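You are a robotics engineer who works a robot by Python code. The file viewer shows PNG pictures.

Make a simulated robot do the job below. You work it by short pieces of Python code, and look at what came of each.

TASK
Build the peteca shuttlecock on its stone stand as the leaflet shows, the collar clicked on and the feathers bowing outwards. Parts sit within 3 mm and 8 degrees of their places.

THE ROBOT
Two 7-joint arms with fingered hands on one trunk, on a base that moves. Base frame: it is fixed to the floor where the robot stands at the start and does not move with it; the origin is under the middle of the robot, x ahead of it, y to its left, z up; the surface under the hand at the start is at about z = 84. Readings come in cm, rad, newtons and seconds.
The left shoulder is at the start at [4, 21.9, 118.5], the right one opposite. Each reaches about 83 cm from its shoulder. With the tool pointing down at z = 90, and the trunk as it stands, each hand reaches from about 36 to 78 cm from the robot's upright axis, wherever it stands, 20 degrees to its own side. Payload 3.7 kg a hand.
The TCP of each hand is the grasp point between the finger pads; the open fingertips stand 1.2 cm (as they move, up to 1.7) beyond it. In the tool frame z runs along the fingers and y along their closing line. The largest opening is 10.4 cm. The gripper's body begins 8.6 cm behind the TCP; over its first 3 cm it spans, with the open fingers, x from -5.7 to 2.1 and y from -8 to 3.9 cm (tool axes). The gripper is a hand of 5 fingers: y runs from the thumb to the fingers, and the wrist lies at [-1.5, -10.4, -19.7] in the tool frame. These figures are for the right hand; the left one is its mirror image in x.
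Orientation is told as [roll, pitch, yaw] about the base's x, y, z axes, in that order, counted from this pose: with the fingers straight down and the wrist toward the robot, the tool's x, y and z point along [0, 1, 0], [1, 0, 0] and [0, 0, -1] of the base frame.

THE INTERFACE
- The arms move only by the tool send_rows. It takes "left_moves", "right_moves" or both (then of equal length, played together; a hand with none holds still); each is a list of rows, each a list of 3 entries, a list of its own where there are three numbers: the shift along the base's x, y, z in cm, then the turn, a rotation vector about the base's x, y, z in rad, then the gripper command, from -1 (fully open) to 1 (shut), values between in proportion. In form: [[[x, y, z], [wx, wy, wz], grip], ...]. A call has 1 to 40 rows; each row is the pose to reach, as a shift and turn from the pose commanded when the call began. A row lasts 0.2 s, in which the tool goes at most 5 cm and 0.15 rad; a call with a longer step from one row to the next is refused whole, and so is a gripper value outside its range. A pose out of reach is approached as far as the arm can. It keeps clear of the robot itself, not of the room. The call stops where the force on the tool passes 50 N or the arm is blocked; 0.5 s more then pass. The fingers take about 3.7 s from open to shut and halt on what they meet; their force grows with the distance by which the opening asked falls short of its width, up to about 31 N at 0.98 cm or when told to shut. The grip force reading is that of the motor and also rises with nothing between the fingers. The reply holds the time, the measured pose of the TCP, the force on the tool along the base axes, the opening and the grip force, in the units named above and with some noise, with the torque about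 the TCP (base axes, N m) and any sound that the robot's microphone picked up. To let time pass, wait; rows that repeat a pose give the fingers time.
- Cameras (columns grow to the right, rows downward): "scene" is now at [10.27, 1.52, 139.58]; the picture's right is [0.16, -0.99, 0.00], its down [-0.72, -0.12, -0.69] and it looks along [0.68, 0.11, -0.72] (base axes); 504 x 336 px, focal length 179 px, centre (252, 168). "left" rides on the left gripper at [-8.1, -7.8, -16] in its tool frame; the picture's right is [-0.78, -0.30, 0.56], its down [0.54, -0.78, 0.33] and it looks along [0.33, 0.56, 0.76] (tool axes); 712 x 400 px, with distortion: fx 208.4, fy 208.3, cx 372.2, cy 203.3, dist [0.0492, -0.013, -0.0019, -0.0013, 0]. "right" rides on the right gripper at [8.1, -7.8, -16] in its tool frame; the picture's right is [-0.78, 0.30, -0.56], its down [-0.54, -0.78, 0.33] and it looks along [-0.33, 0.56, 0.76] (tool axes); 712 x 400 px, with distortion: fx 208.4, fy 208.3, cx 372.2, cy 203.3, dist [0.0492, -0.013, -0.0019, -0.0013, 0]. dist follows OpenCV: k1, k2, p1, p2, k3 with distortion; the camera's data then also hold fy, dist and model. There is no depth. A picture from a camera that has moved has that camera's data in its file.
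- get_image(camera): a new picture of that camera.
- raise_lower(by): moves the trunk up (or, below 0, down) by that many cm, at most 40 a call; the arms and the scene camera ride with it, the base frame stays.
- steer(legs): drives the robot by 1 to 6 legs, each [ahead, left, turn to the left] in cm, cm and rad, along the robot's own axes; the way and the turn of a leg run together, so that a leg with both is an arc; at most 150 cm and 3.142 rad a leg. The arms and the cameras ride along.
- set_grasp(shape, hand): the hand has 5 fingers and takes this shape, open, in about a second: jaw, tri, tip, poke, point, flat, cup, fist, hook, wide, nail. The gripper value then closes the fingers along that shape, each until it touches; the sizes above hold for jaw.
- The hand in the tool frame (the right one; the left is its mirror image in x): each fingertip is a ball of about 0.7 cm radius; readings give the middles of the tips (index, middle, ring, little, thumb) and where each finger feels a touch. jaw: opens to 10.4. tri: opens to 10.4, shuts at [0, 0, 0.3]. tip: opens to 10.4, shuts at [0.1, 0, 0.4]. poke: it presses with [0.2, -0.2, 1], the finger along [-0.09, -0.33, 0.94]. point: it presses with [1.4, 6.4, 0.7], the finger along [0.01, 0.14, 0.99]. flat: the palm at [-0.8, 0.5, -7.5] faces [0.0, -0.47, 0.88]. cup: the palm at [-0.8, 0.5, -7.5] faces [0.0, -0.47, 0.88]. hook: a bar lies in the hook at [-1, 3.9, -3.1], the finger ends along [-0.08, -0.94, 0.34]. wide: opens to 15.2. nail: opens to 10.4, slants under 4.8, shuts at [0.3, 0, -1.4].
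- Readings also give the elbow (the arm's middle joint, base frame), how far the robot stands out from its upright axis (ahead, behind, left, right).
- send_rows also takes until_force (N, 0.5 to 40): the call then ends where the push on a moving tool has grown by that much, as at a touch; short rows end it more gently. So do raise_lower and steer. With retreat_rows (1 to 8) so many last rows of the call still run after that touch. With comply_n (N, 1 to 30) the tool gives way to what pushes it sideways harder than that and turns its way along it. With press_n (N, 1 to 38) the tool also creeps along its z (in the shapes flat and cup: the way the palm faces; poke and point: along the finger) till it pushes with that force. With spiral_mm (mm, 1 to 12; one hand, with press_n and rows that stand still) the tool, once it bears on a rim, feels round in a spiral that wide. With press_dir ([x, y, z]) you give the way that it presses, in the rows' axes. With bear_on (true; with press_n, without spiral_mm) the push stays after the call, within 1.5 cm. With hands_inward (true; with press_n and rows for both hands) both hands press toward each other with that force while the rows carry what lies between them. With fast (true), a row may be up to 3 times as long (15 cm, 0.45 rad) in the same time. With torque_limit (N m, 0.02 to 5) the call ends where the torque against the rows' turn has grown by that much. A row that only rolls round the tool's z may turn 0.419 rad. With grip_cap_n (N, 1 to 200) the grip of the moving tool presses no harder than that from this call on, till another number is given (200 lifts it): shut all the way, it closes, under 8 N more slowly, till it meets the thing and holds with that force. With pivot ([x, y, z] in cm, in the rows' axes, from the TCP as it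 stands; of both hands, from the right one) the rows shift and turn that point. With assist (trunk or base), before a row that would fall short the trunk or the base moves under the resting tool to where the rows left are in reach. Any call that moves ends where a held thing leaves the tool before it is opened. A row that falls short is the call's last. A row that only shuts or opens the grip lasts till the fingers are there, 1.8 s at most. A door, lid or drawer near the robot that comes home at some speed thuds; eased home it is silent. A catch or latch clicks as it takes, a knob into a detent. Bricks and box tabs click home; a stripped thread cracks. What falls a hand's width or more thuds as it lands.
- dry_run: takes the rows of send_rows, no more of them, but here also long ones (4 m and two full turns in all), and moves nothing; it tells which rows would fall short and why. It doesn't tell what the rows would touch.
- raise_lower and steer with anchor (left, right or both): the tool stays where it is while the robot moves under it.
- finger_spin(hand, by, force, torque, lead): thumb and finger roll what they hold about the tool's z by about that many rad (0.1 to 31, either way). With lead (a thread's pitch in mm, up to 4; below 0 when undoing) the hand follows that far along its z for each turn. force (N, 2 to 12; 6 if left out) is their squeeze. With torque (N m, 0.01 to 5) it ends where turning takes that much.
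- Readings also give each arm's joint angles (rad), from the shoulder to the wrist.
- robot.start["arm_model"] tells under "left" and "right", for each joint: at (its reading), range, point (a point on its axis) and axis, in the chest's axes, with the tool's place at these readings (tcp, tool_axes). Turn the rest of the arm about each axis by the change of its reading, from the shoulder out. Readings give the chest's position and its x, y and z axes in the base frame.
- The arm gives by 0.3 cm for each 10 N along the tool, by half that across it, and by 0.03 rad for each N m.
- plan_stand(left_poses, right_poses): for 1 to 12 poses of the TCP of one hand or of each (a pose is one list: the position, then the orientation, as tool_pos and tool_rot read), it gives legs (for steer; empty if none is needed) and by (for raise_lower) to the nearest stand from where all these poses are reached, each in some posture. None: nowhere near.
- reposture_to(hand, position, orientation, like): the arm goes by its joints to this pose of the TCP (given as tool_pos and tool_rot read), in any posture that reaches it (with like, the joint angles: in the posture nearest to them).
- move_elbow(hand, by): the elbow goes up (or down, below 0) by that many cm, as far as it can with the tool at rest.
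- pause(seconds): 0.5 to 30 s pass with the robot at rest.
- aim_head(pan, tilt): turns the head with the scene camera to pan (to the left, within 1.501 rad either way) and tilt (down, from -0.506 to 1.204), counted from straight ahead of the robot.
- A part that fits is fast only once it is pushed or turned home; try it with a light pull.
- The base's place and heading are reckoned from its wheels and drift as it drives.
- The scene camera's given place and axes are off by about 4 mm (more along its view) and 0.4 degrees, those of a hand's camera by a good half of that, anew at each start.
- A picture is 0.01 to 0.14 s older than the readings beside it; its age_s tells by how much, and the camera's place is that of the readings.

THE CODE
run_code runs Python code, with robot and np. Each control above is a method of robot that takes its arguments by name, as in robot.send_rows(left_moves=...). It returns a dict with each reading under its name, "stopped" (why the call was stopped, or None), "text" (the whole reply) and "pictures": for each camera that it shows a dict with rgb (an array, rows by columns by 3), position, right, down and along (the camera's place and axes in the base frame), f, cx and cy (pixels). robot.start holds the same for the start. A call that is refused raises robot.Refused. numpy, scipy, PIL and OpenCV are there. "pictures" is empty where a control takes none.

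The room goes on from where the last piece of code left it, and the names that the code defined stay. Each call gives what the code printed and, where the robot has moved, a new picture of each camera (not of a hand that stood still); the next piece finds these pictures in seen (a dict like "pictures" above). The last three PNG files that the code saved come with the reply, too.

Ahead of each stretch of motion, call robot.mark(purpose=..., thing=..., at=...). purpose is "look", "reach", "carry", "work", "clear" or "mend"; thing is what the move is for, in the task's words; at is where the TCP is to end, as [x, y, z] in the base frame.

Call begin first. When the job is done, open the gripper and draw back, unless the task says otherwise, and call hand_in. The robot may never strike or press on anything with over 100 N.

Request:
begin()

```text
The code runs in /workdir/runs/start0.
clock: 0.0
left_tool_pos: [37.06, 34.81, 109.67]
left_tool_rot: [-0.001, 0.002, 0.002]
left_ft_force: [0.8, -0.2, -0.9]
left_torque: [-0.02, 0.0, -0.02]
left_width: 10.36
left_grasp_force: 0.1
left_shape: jaw
left_fingertips: [[-0.58, 5.82, 0.35], [1.04, 5.9, 0.4], [2.71, 6.04, 0.0], [4.26, 5.74, -1.87], [-0.03, -5.86, 0.22]]
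left_joint angles: [0.333, 1.45, 0.19, 2.293, 1.401, -1.553, 0.695]
left_elbow: [6.85, 53.43, 116.01]
right_tool_pos: [57.76, -6.34, 114.64]
right_tool_rot: [0.0, 0.002, -0.001]
right_ft_force: [-0.7, 0.1, 0.1]
right_torque: [0.0, -0.02, 0.01]
right_width: 10.37
right_grasp_force: 0.0
right_shape: jaw
right_fingertips: [[0.57, 5.79, 0.26], [-1.02, 5.88, 0.34], [-2.82, 5.95, -0.01], [-4.24, 5.67, -1.85], [0.0, -5.9, 0.18]]
right_joint angles: [1.581, 0.316, -1.04, 1.466, -2.211, 1.759, -2.22]
right_elbow: [34.9, -29.89, 119.82]
trunk travel left (down, up): [-42.2, 4.9]
robot x, y, heading: [-0.05, 0.14, -0.0]
stands out: [65.4, 32.8, 60.7, 37.6]
chest position: [0.34, 0.25, 118.36]
chest axes: [[1.0, 0.0, -0.002], [0.0, 1.0, -0.0015], [0.002, 0.0015, 1.0]]
head pan, tilt: [0.162, 0.808]
at 0 s; pictures: scene, right, left
```

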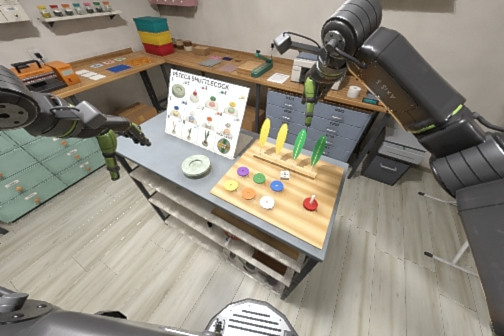

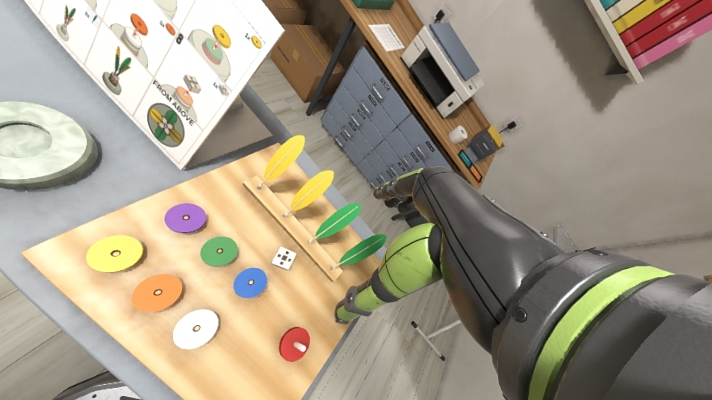

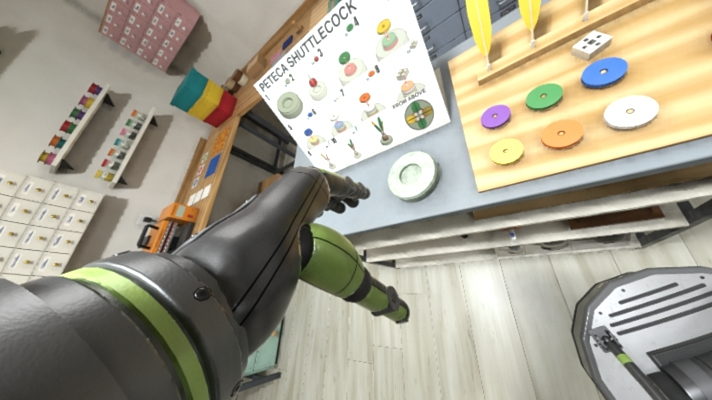

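```python
import cv2, os
from PIL import Image
print(robot.start.keys())
for k,v in robot.start['pictures'].items():
    print(k, {a:(b if a!='rgb' else b.shape) for a,b in v.items()})
print(robot.start['arm_model'])
P0=robot.start['pictures']
def crop(p,box,s,name):
    im=Image.fromarray(p['rgb'] if isinstance(p,dict) else p).crop(box)
    im=im.resize((int(im.width*s),int(im.height*s)),Image.LANCZOS); im.save(name)
crop(P0['left'],(240,0,470,190),6,'a.png')
crop(P0['right'],(0,0,300,200),5,'b.png')
crop(P0['scene'],(150,60,350,230),7,'c.png')
print([m for m in dir(robot) if not m.startswith('_')])
```

```text
dict_keys(['stopped', 'text', 'clock', 'left_tool_pos', 'left_tool_rot', 'left_ft_force', 'left_torque', 'left_width', 'left_grasp_force', 'left_shape', 'left_fingertips', 'left_joint angles', 'left_elbow', 'right_tool_pos', 'right_tool_rot', 'right_ft_force', 'right_torque', 'right_width', 'right_grasp_force', 'right_shape', 'right_fingertips', 'right_joint angles', 'right_elbow', 'trunk travel left (down, up)', 'robot x, y, heading', 'stands out', 'chest position', 'chest axes', 'head pan, tilt', 'pictures', 'arm_model'])
scene {'position': array([ 10.27,   1.52, 139.58]), 'right': array([ 0.1615, -0.9869,  0.0012]), 'down': array([-0.7153, -0.1179, -0.6888]), 'along': array([ 0.6799,  0.1104, -0.725 ]), 'f': 178.7, 'cx': 252.0, 'cy': 168.0, 'age_s': 0.091, 'rgb': (336, 504, 3)}
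right {'position': array([ 49.9 ,   1.72, 130.7 ]), 'right': array([ 0.2969, -0.7755,  0.5572]), 'down': array([-0.7772, -0.5353, -0.3309]), 'along': array([ 0.5549, -0.3348, -0.7616]), 'f': 208.4, 'cx': 372.2, 'cy': 203.3, 'fy': 208.3, 'dist': array([ 0.0492, -0.013 , -0.0019, -0.0013,  0.    ]), 'model': 'radial', 'age_s': 0.105, 'rgb': (400, 712, 3)}
left {'position': array([ 29.46,  26.79, 125.84]), 'right': array([-0.2972, -0.7762, -0.556 ]), 'down': array([-0.776 ,  0.5357, -0.333 ]), 'along': array([ 0.5564,  0.3325, -0.7615]), 'f': 208.4, 'cx': 372.2, 'cy': 203.3, 'fy': 208.3, 'dist': array([ 0.0492, -0.013 , -0.0019, -0.0013,  0.    ]), 'model': 'radial', 'age_s': 0.091, 'rgb': (400, 712, 3)}
{'left': {'at': [0.33266, 1.45072, 0.19094, 2.29371, 1.4022, -1.55352, 0.69412], 'range': [[-1.15192, 2.96706], [-0.40143, 2.56563], [-2.56563, 2.56563], [0.03491, 2.51327], [-2.86234, 2.86234], [-2.00713, 2.00713], [-3.00197, 3.00197]], 'point': [[3.77, 14.88, 0.09], [3.77, 21.73, 0.1], [4.14, 31.18, -0.96], [6.75, 53.28, -2.44], [13.79, 48.79, 2.26], [26.19, 36.04, 11.2], [29.51, 36.05, 6.82]], 'axis': [[0.0, -1.0, -0.0015], [0.9445, -0.0005, 0.3285], [-0.0393, -0.993, 0.1116], [0.4994, -0.1163, -0.8585], [-0.6229, 0.6405, -0.4491], [-0.5097, -0.7678, -0.388], [-0.6041, -0.0017, 0.7969]], 'slides': [False, False, False, False, False, False, False], 'tcp': [36.69, 34.58, -8.49], 'tool_axes': [[0.0, 1.0, 0.0021], [1.0, 0.0, 0.0029], [0.0029, 0.0021, -1.0]]}, 'right': {'at': [1.58092, 0.3166, -1.04039, 1.4659, -2.21081, 1.75859, -2.21919], 'range': [[-1.15192, 2.96706], [-0.40143, 2.56563], [-2.56563, 2.56563], [0.03491, 2.51327], [-2.86234, 2.86234], [-2.00713, 2.00713], [-3.00197, 3.00197]], 'point': [[3.77, -15.24, 0.04], [3.77, -22.09, 0.03], [12.81, -25.06, 0.14], [34.44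, -30.33, 1.4], [39.65, -23.79, 6.09], [46.82, -8.23, 16.22], [50.14, -8.21, 11.83]], 'axis': [[0.0, -1.0, -0.0015], [0.0121, 0.0015, -0.9999], [0.9503, -0.3113, 0.0111], [-0.1679, -0.4821, 0.8599], [0.3603, 0.7819, 0.5087], [-0.6357, 0.6049, -0.4795], [0.6034, 0.002, -0.7975]], 'slides': [False, False, False, False, False, False, False], 'tcp': [57.3, -6.68, -3.48], 'tool_axes': [[-0.0002, 1.0, 0.0024], [1.0, 0.0002, 0.0019], [0.0019, 0.0024, -1.0]]}}
['Refused', 'start']
at 0 s; pictures: a.png, b.png, c.png
```

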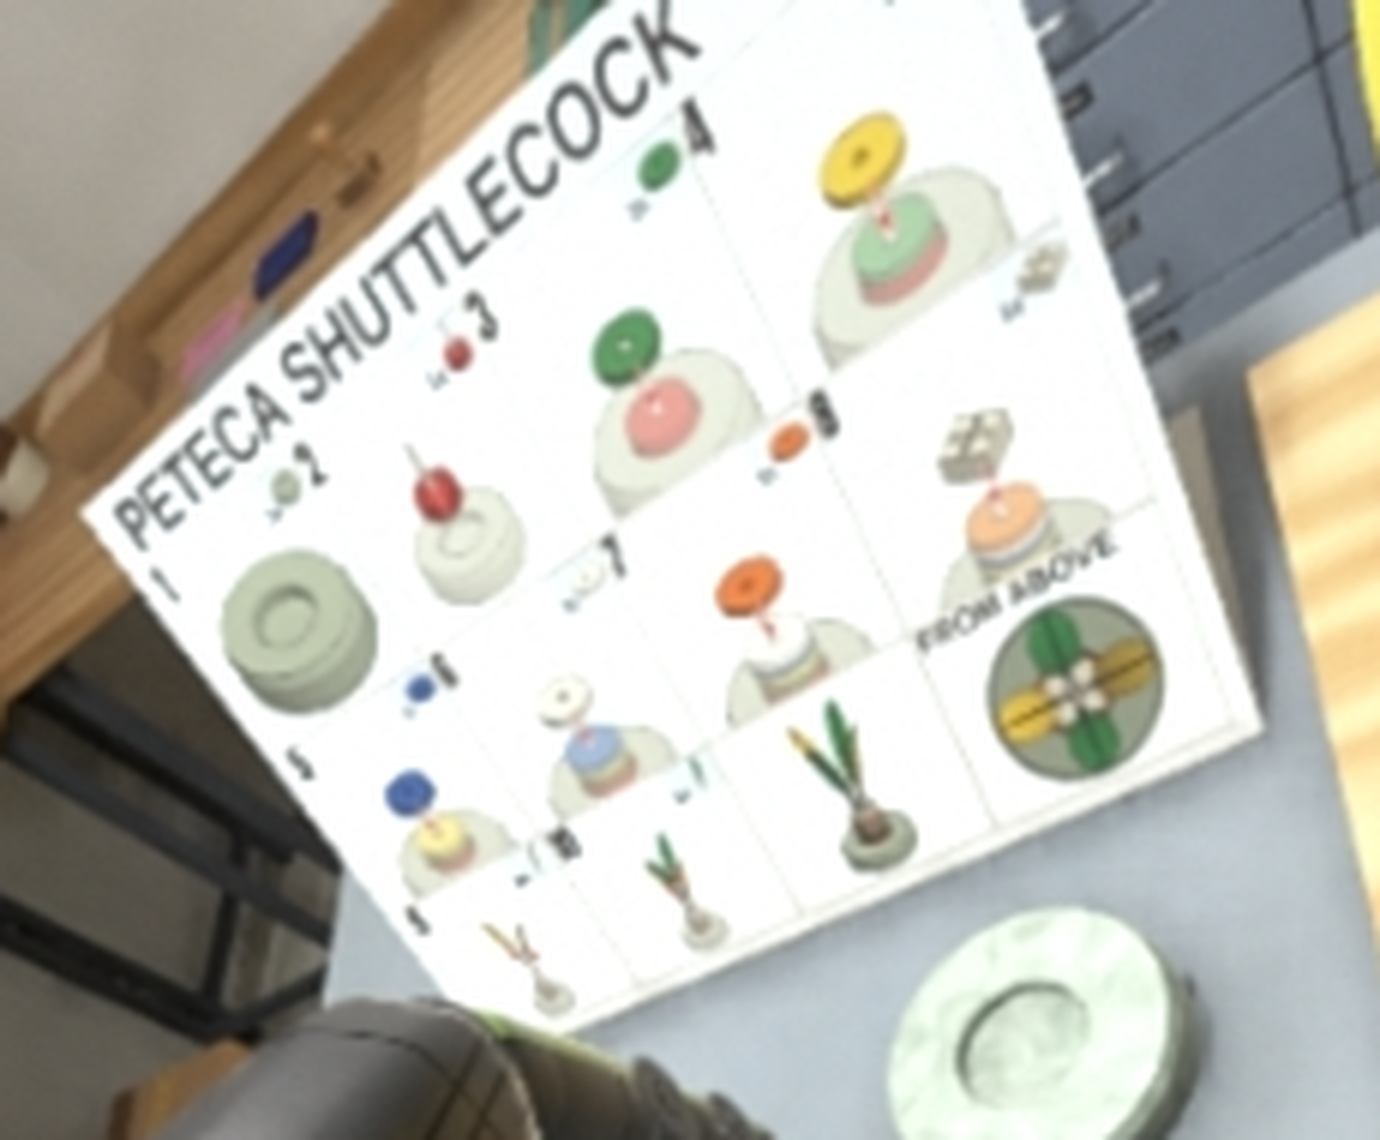

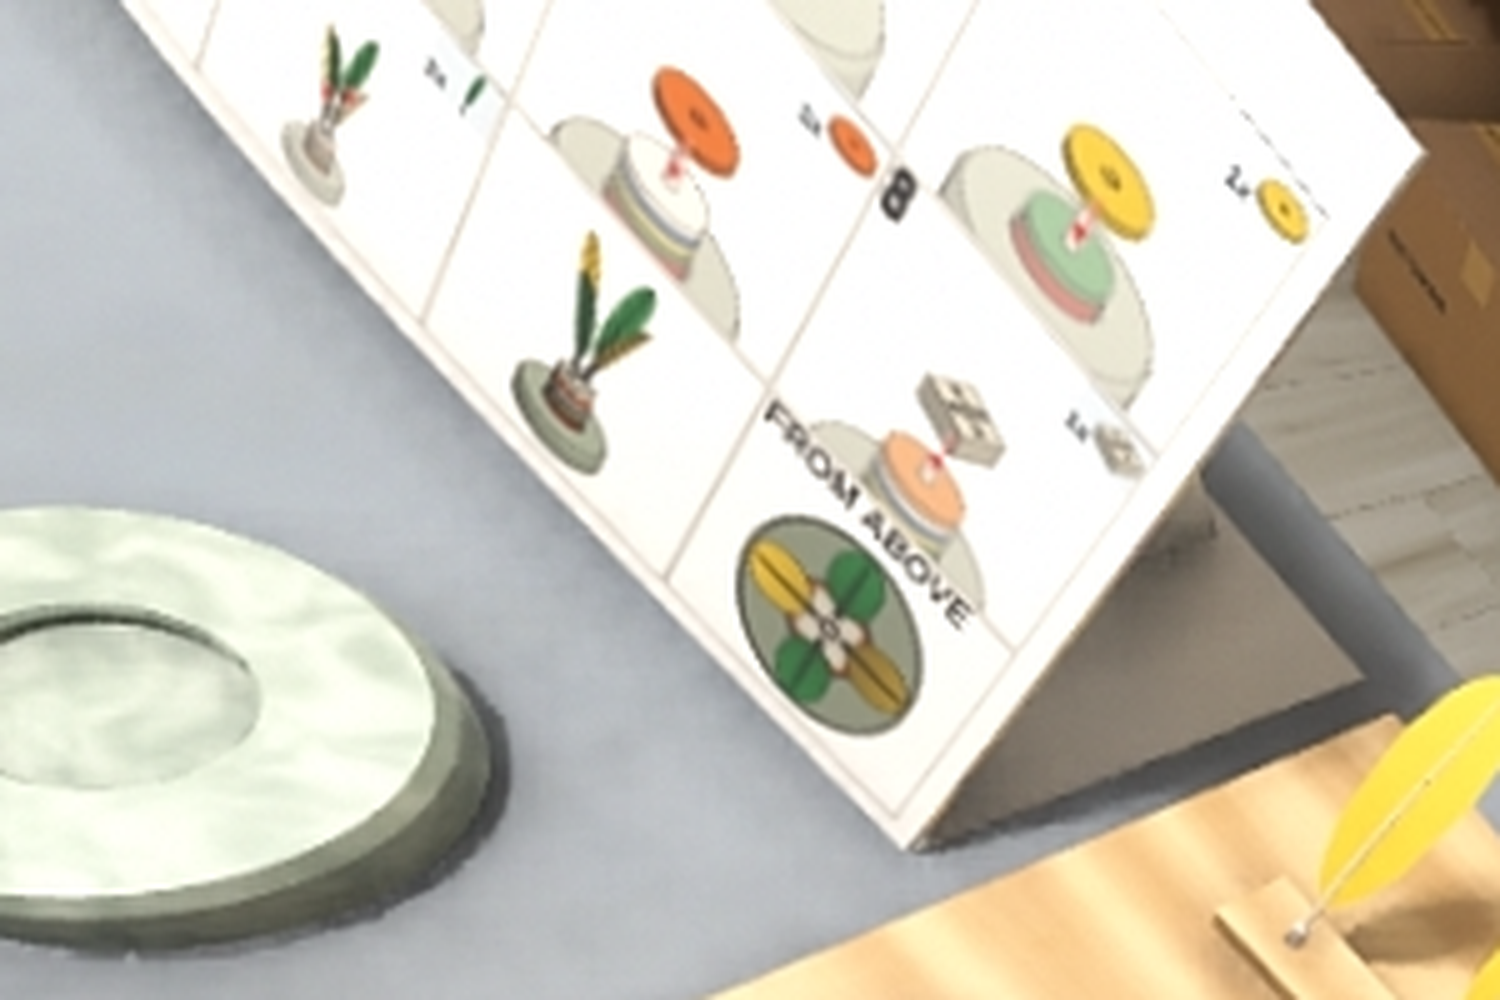

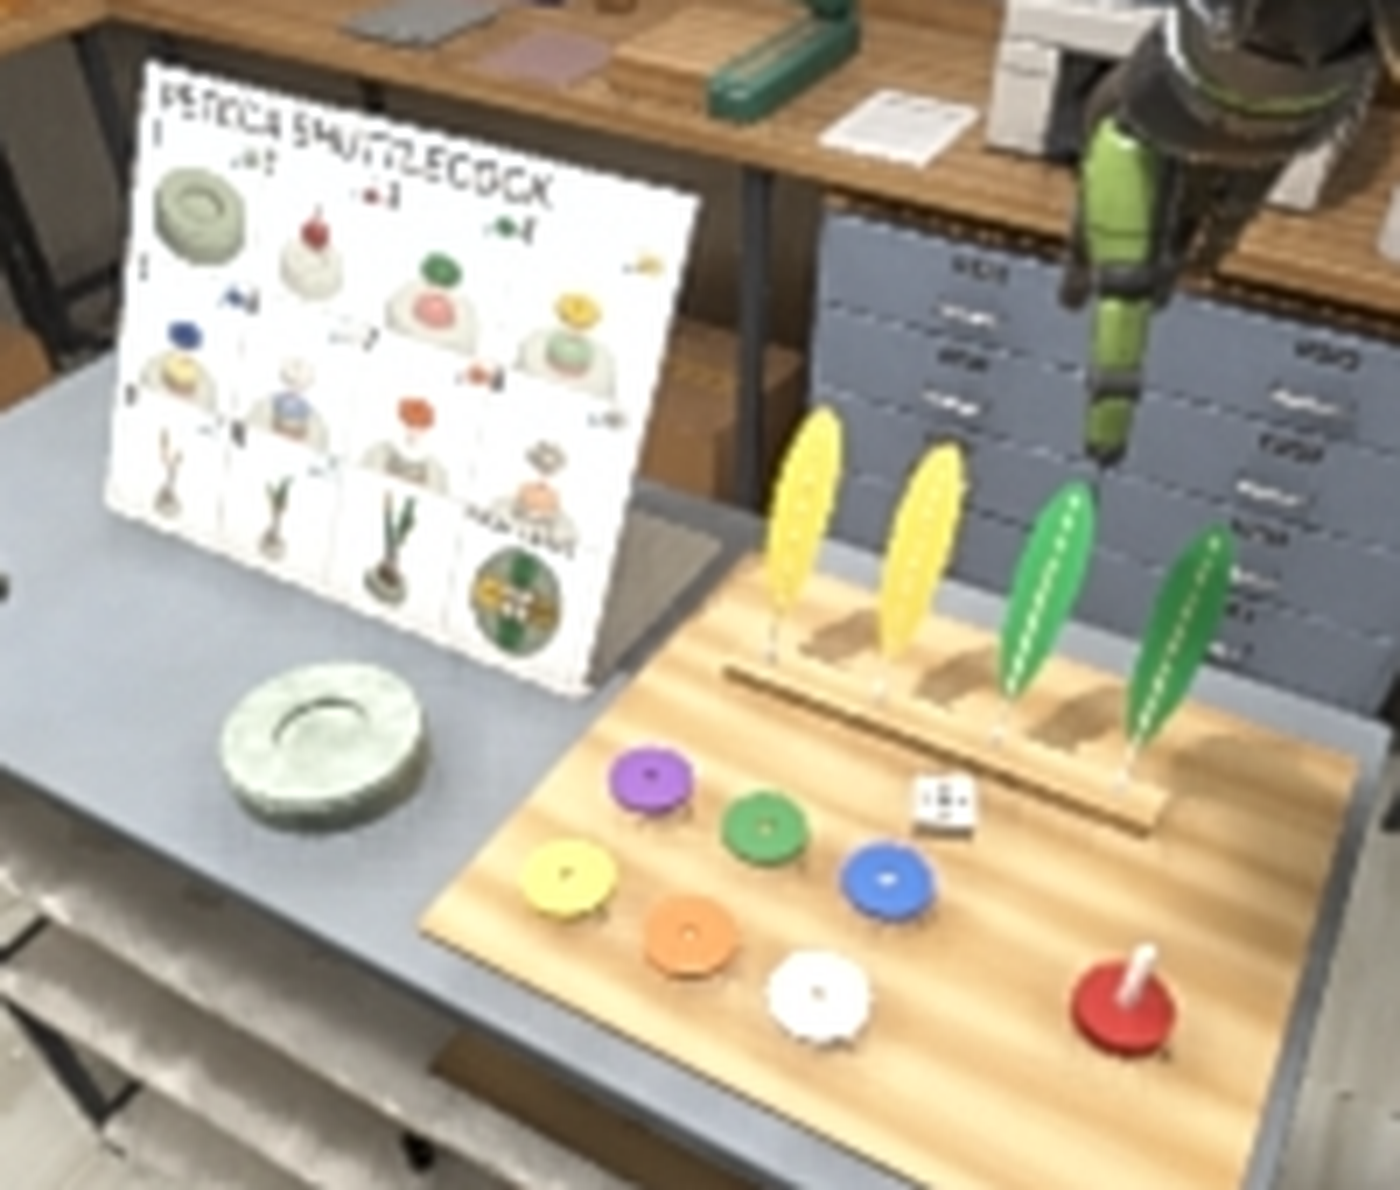

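```python
def snap(cam,n=1):
    ps=[robot.get_image(camera=cam)['pictures'][cam] for i in range(n)]
    p=dict(ps[-1]); p['rgb']=np.clip(np.mean([q['rgb'].astype(float) for q in ps],0)+.5,0,255).astype(np.uint8)
    for k in ['position','right','down','along']: p[k]=np.mean([q[k] for q in ps],0)
    return p
r=robot.get_image(camera='right'); print(r.keys()); print(r['text'])
S0=snap('scene',6); R0=snap('right',6); L0=snap('left',6)
crop(R0,(70,120,400,380),4.5,'a.png')
crop(L0,(440,0,712,200),5.5,'b.png')
crop(S0,(210,110,340,220),11,'c.png')
print(R0['position'],R0['along'],L0['position'],S0['position'])
```

```text
dict_keys(['stopped', 'text', 'taken', 'pictures'])
taken
[ 49.9    1.72 130.7 ] [ 0.5549 -0.3348 -0.7616] [ 29.46  26.79 125.84] [ 10.27   1.52 139.58]
at 0 s; pictures: a.png, b.png, c.png
```

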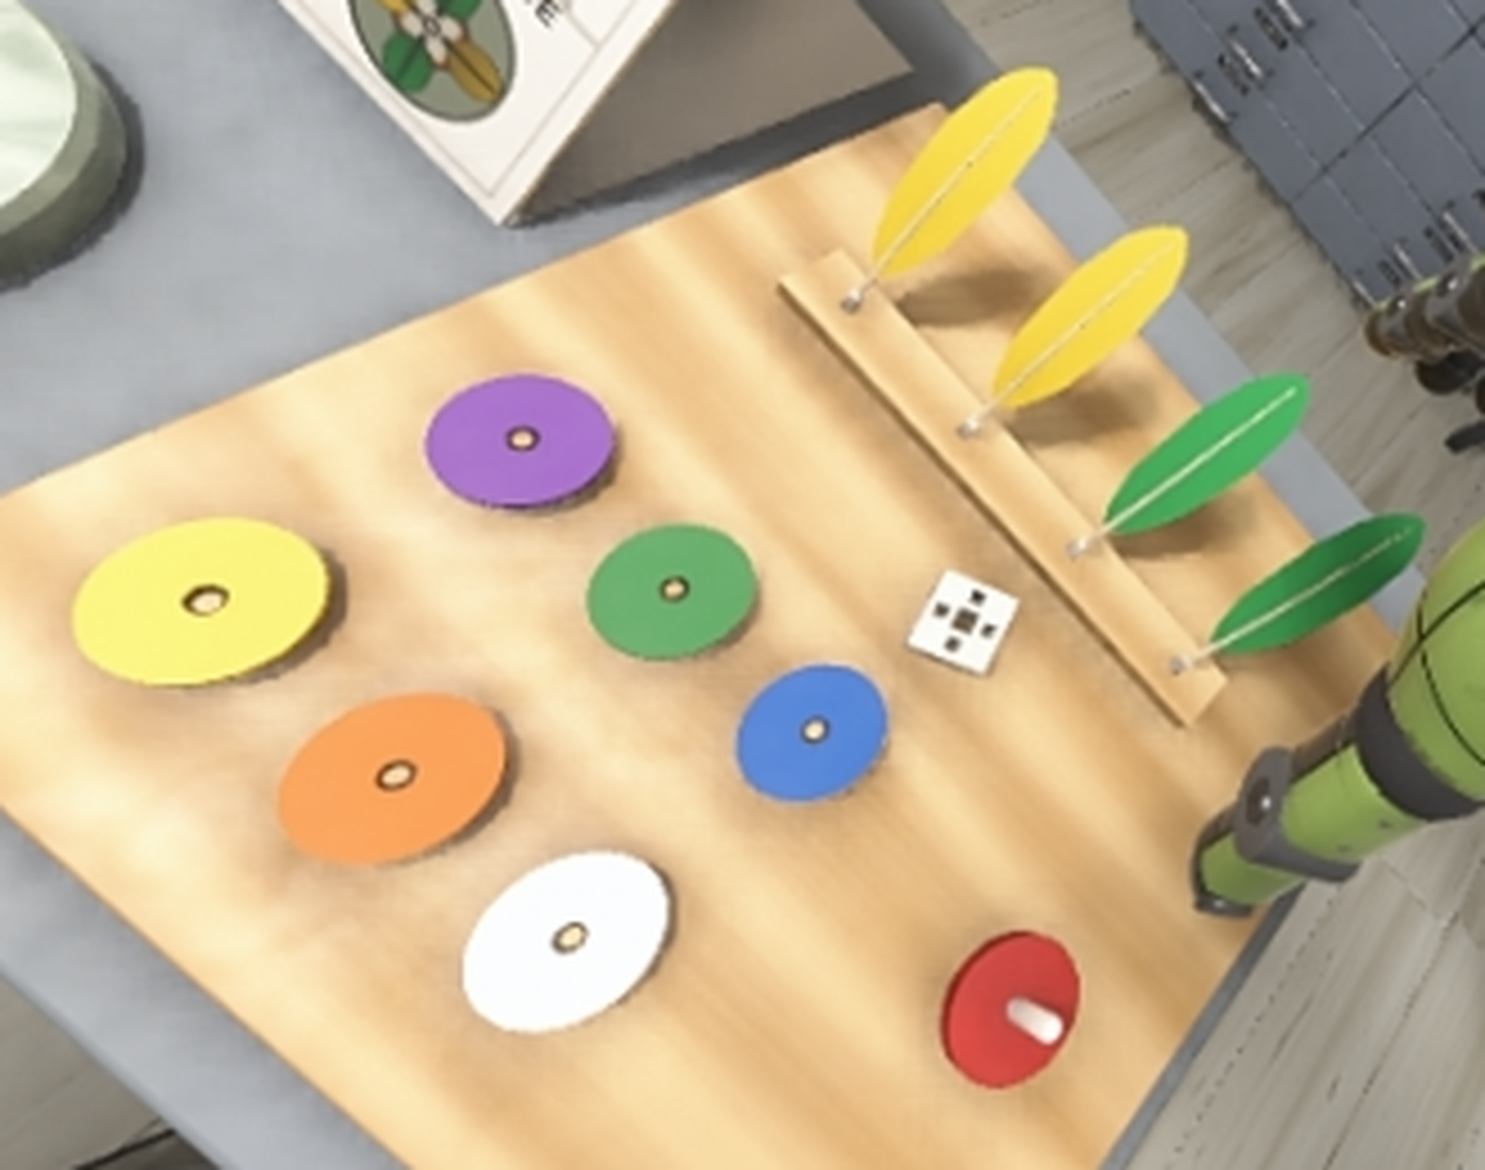

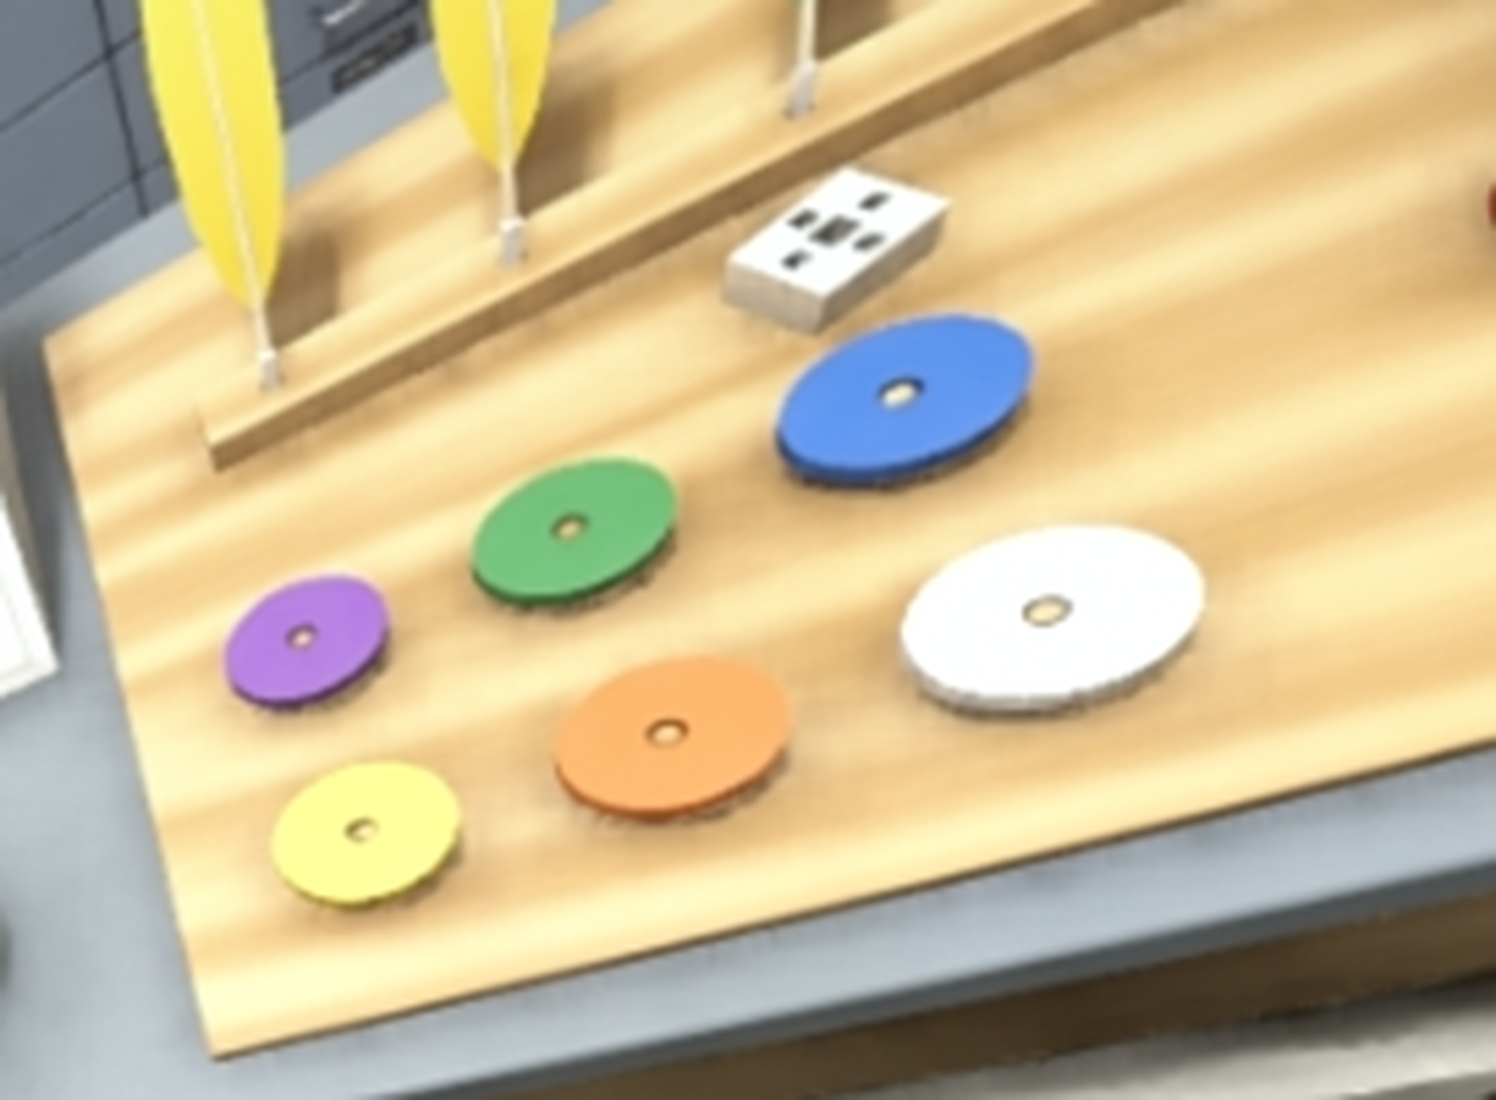

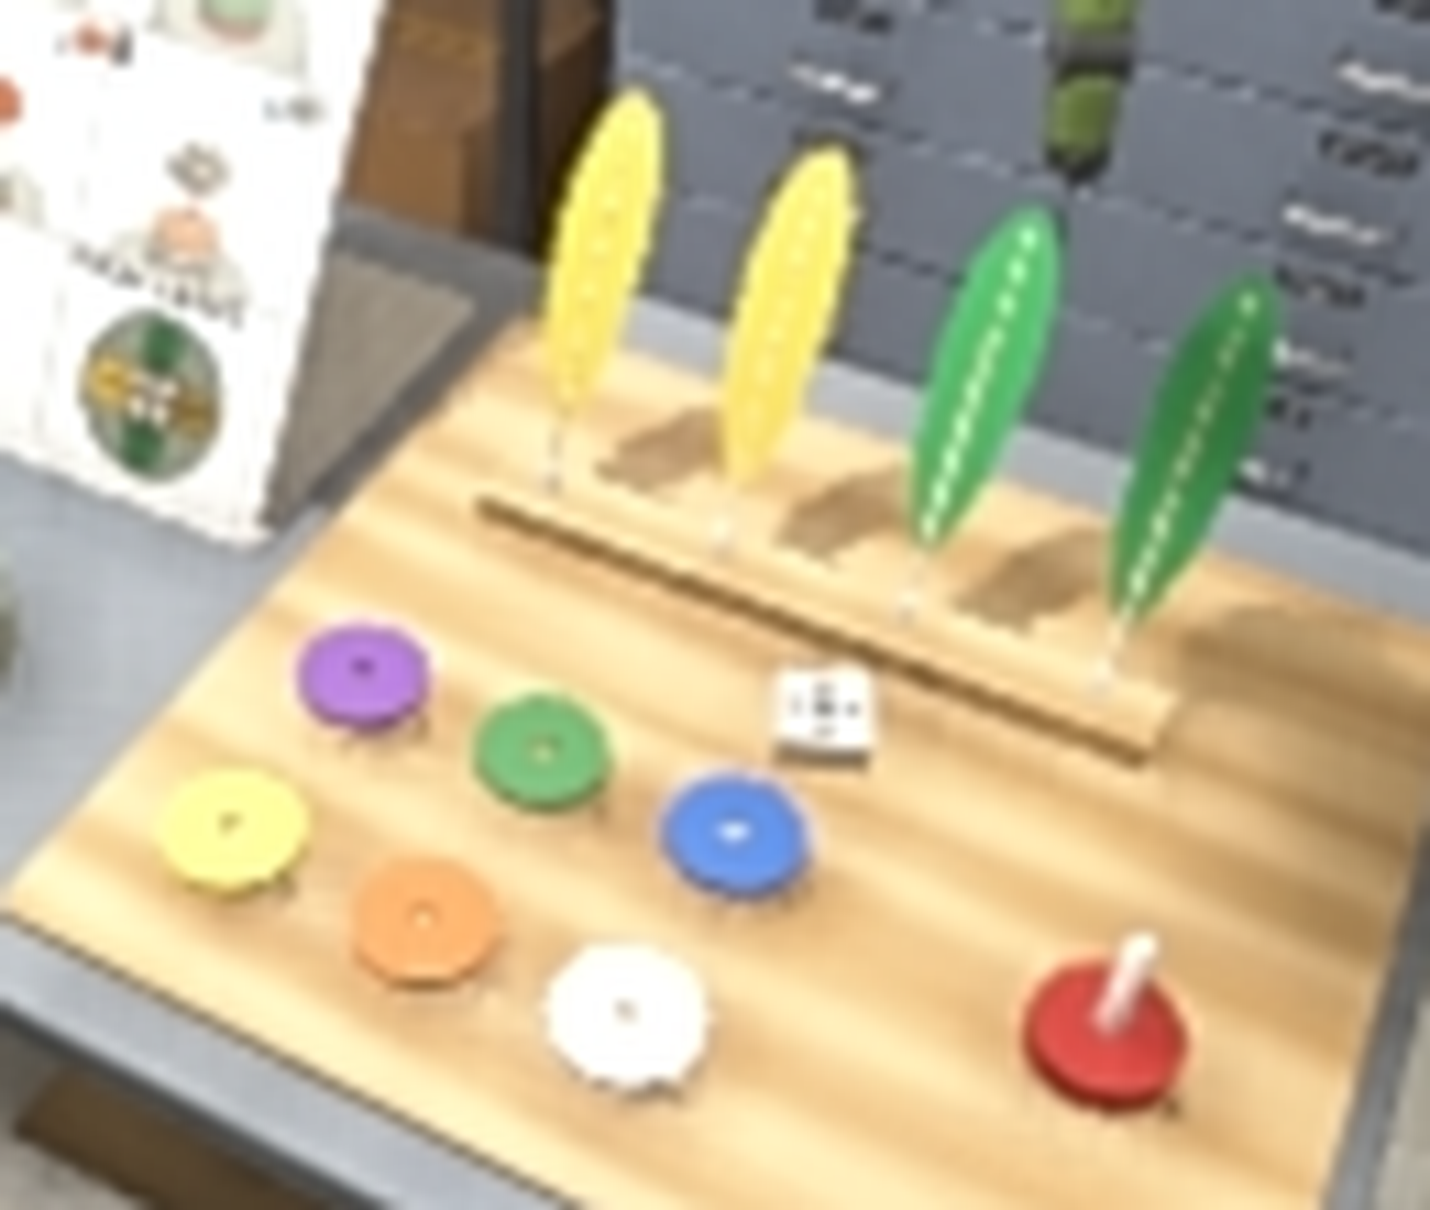

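```python
from scipy.spatial.transform import Rotation as Rot
from scipy.optimize import least_squares
np.set_printoptions(precision=3,suppress=True,linewidth=160)
def Kof(p): return np.array([[p['f'],0,p['cx']],[0,p.get('fy',p['f']),p['cy']],[0,0,1.]])
def Dof(p): return np.array(p.get('dist',np.zeros(5)),float)
def Rof(p):
    M=np.array([p['right'],p['down'],p['along']],float); U,_,Vt=np.linalg.svd(M); return U@Vt
def ray(p,u,v):
    n=cv2.undistortPointsIter(np.array([[[u,v]]],float),Kof(p),Dof(p),None,None,(3,100,1e-10))[0,0]
    d=Rof(p).T@np.array([n[0],n[1],1.]); return np.array(p['position'],float),d/np.linalg.norm(d)
def proj(p,X):
    X=np.atleast_2d(np.array(X,float)); c=(X-p['position'])@Rof(p).T
    return cv2.projectPoints(c.reshape(-1,1,3),np.zeros(3),np.zeros(3),Kof(p),Dof(p))[0].reshape(-1,2)
def onz(p,u,v,z):
    o,d=ray(p,u,v); return o+d*(z-o[2])/d[2]
def tri(obs):
    A=np.zeros((3,3));b=np.zeros(3)
    for p,(u,v) in obs:
        o,d=ray(p,u,v); M=np.eye(3)-np.outer(d,d);A+=M;b+=M@o
    X=np.linalg.solve(A,b)
    return X,[np.round(proj(p,X)[0]-uv,1) for p,uv in obs]
fr=lambda x,y:(70+x/4.5,120+y/4.5)
fl=lambda x,y:(440+x/5.5,y/5.5)
fs=lambda x,y:(210+x/11,110+y/11)
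pts={'purple':((522,438),(302,637),(362,669)),'green':((674,588),(568,527),(543,749)),'blue':((815,730),(900,392),(734,830)),
'yellow':((205,599),(362,829),(232,824)),'orange':((396,774),(667,733),(424,916)),'white':((569,937),(1047,609),(627,1012)),
'collar':((964,620),(835,230),(824,706)),'f1':((851,303),(270,385),(552,488)),'f2':((966,431),(510,260),(722,548)),'f3':((1074,552),(798,113),(905,615)),
'mat_fl':((940,103),(43,342),(520,320)),'rack_l':((780,283),(209,444),(478,497))}
for k,(a,b,c) in pts.items():
    print(k,*tri([(R0,fr(*a)),(L0,fl(*b)),(S0,fs(*c))]), ' RL',tri([(R0,fr(*a)),(L0,fl(*b))])[0])
print('red post top',tri([(R0,fr(1050,1030)),(S0,fs(1140,945))]))
print('red post base',tri([(R0,fr(1018,1010)),(S0,fs(1108,1025))]))
print('f4',tri([(R0,fr(1176,666)),(S0,fs(1100,688))]))
for a,c in [((1050,72),(636,88)),((1183,230),(835,145)),((1305,380),(1040,203)),((1422,520),(1260,272))]:
    print('tip',tri([(R0,fr(*a)),(S0,fs(*c))]))
print('mat nl',tri([(R0,(22,253)),(L0,fl(213,1055)),(S0,fs(2,905))]))
```

```text
purple [58.689 12.733 85.957] [array([-2.3, -1.7]), array([0.9, 1.4]), array([ 1. , -0.4])]  RL [58.804 12.525 86.025]
green [56.166  5.649 85.837] [array([-1.7, -1.3]), array([1.4, 1.9]), array([ 0.9, -0.7])]  RL [56.263  5.492 86.081]
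blue [53.556 -1.395 85.917] [array([-1.7, -1.1]), array([1.4, 2. ]), array([ 1. , -0.8])]  RL [53.675 -1.558 86.133]
yellow [50.768 15.695 85.989] [array([-3. , -1.9]), array([1. , 1.6]), array([ 1.2, -0.4])]  RL [50.89  15.471 86.056]
orange [48.182  8.555 85.864] [array([-2.2, -1.4]), array([1.2, 1.8]), array([ 1. , -0.6])]  RL [48.302  8.369 86.012]
white [45.585  1.516 85.945] [array([-1.7, -1.1]), array([1.5, 2.3]), array([ 1. , -0.8])]  RL [45.721  1.378 86.203]
collar [59.403 -4.135 86.357] [array([-1.2, -1. ]), array([1.5, 1.6]), array([ 0.8, -0.7])]  RL [59.482 -4.243 86.582]
f1 [69.614  7.191 86.065] [array([-1.2, -1.2]), array([1., 1.]), array([ 0.6, -0.4])]  RL [69.697  7.054 86.135]
f2 [66.92   0.137 86.272] [array([-1.2, -1.4]), array([1.4, 0.6]), array([ 0.6, -0.3])]  RL [67.04  -0.027 86.222]
f3 [64.308 -6.913 86.318] [array([-1.1, -1.4]), array([1.9, 0.2]), array([ 0.5, -0.2])]  RL [64.411 -7.068 86.263]
mat_fl [82.807 10.244 84.365] [array([-1.3, -1.5]), array([1. , 1.4]), array([ 0.7, -0.5])]  RL [82.944 10.059 84.457]
rack_l [68.831  9.976 86.06 ] [array([-1.8, -1.9]), array([1.6, 1.9]), array([ 0.9, -0.7])]  RL [68.92   9.784 86.275]
red post top (array([ 47.344, -13.537,  90.293]), [array([-2. , -0.5]), array([ 1. , -0.2])])
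red post base (array([ 47.335, -13.64 ,  85.899]), [array([-1.9, -0.5]), array([ 1. , -0.1])])
f4 (array([ 61.564, -13.968,  86.375]), [array([-1. , -0.3]), array([ 0.6, -0.1])])
tip (array([ 74.857,   5.216, 101.113]), [array([-1.8, -1.5]), array([0.9, 0.2])])
tip (array([ 72.285,  -1.961, 101.153]), [array([-1. , -0.5]), array([ 0.5, -0. ])])
tip (array([ 69.471,  -8.885, 101.402]), [array([-0.8, -0.2]), array([ 0.4, -0.1])])
tip (array([ 67.149, -15.978, 101.096]), [array([-0.9, -0.1]), array([ 0.5, -0.2])])
mat nl (array([47.238, 23.169, 84.301]), [array([-2.7, -2.4]), array([1.2, 1.4]), array([ 0.9, -0.3])])
at 0 s; pictures: none, as the robot has not moved
```

```python
fa=lambda x,y:(240+x/6,y/6); fb=lambda x,y:(x/5,y/5); fc=lambda x,y:(150+x/7,60+y/7)
BR=tri([(L0,fa(1262,732)),(R0,fb(903,850)),(S0,fc(583,697))]);print(BR)
TL=tri([(L0,fa(80,512)),(S0,fc(148,60))]);print(TL)
TR=tri([(R0,fb(1425,152)),(S0,fc(700,197))]);print(TR)
BR=BR[0];TL=TL[0];TR=TR[0]
def rectify(p,O,U,V,w,h,interp=cv2.INTER_CUBIC):
    a,b=np.meshgrid((np.arange(w)+.5)/w,(np.arange(h)+.5)/h)
    X=np.array(O)+a[...,None]*np.array(U)+b[...,None]*np.array(V)
    c=(X-p['position'])@Rof(p).T
    x=c[...,0]/c[...,2];y=c[...,1]/c[...,2];r2=x*x+y*y;k1,k2,p1,p2,k3=Dof(p);K=Kof(p)
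    s=1+k1*r2+k2*r2*r2
    u=(x*s+2*p1*x*y+p2*(r2+2*x*x))*K[0,0]+K[0,2];v=(y*s+p1*(r2+2*y*y)+2*p2*x*y)*K[1,1]+K[1,2]
    bad=(c[...,2]<=0)|(r2>5);u[bad]=-10
    return cv2.remap(p['rgb'],(u-.5).astype(np.float32),(v-.5).astype(np.float32),interp)
Image.fromarray(rectify(L0,TL,TR-TL,BR-TR,1400,1050)).save('a.png')
Image.fromarray(rectify(R0,TL,TR-TL,BR-TR,1400,1050)).save('b.png')
print('stand',tri([(L0,fa(1022,1040)),(S0,fc(324,727))]))
```

```text
(array([65.823, 18.785, 84.449]), [array([1. , 0.7]), array([-1.4, -1.9]), array([ 0.5, -0.1])])
(array([ 93.739,  53.122, 110.912]), [array([-1.2, -0.4]), array([0.4, 0.6])])
(array([ 80.227,  13.549, 110.171]), [array([-0.9, -2.4]), array([0.5, 0.4])])
stand (array([57.605, 32.135, 87.996]), [array([0.4, 1.2]), array([ 0.3, -0.6])])
at 0 s; pictures: a.png, b.png
```

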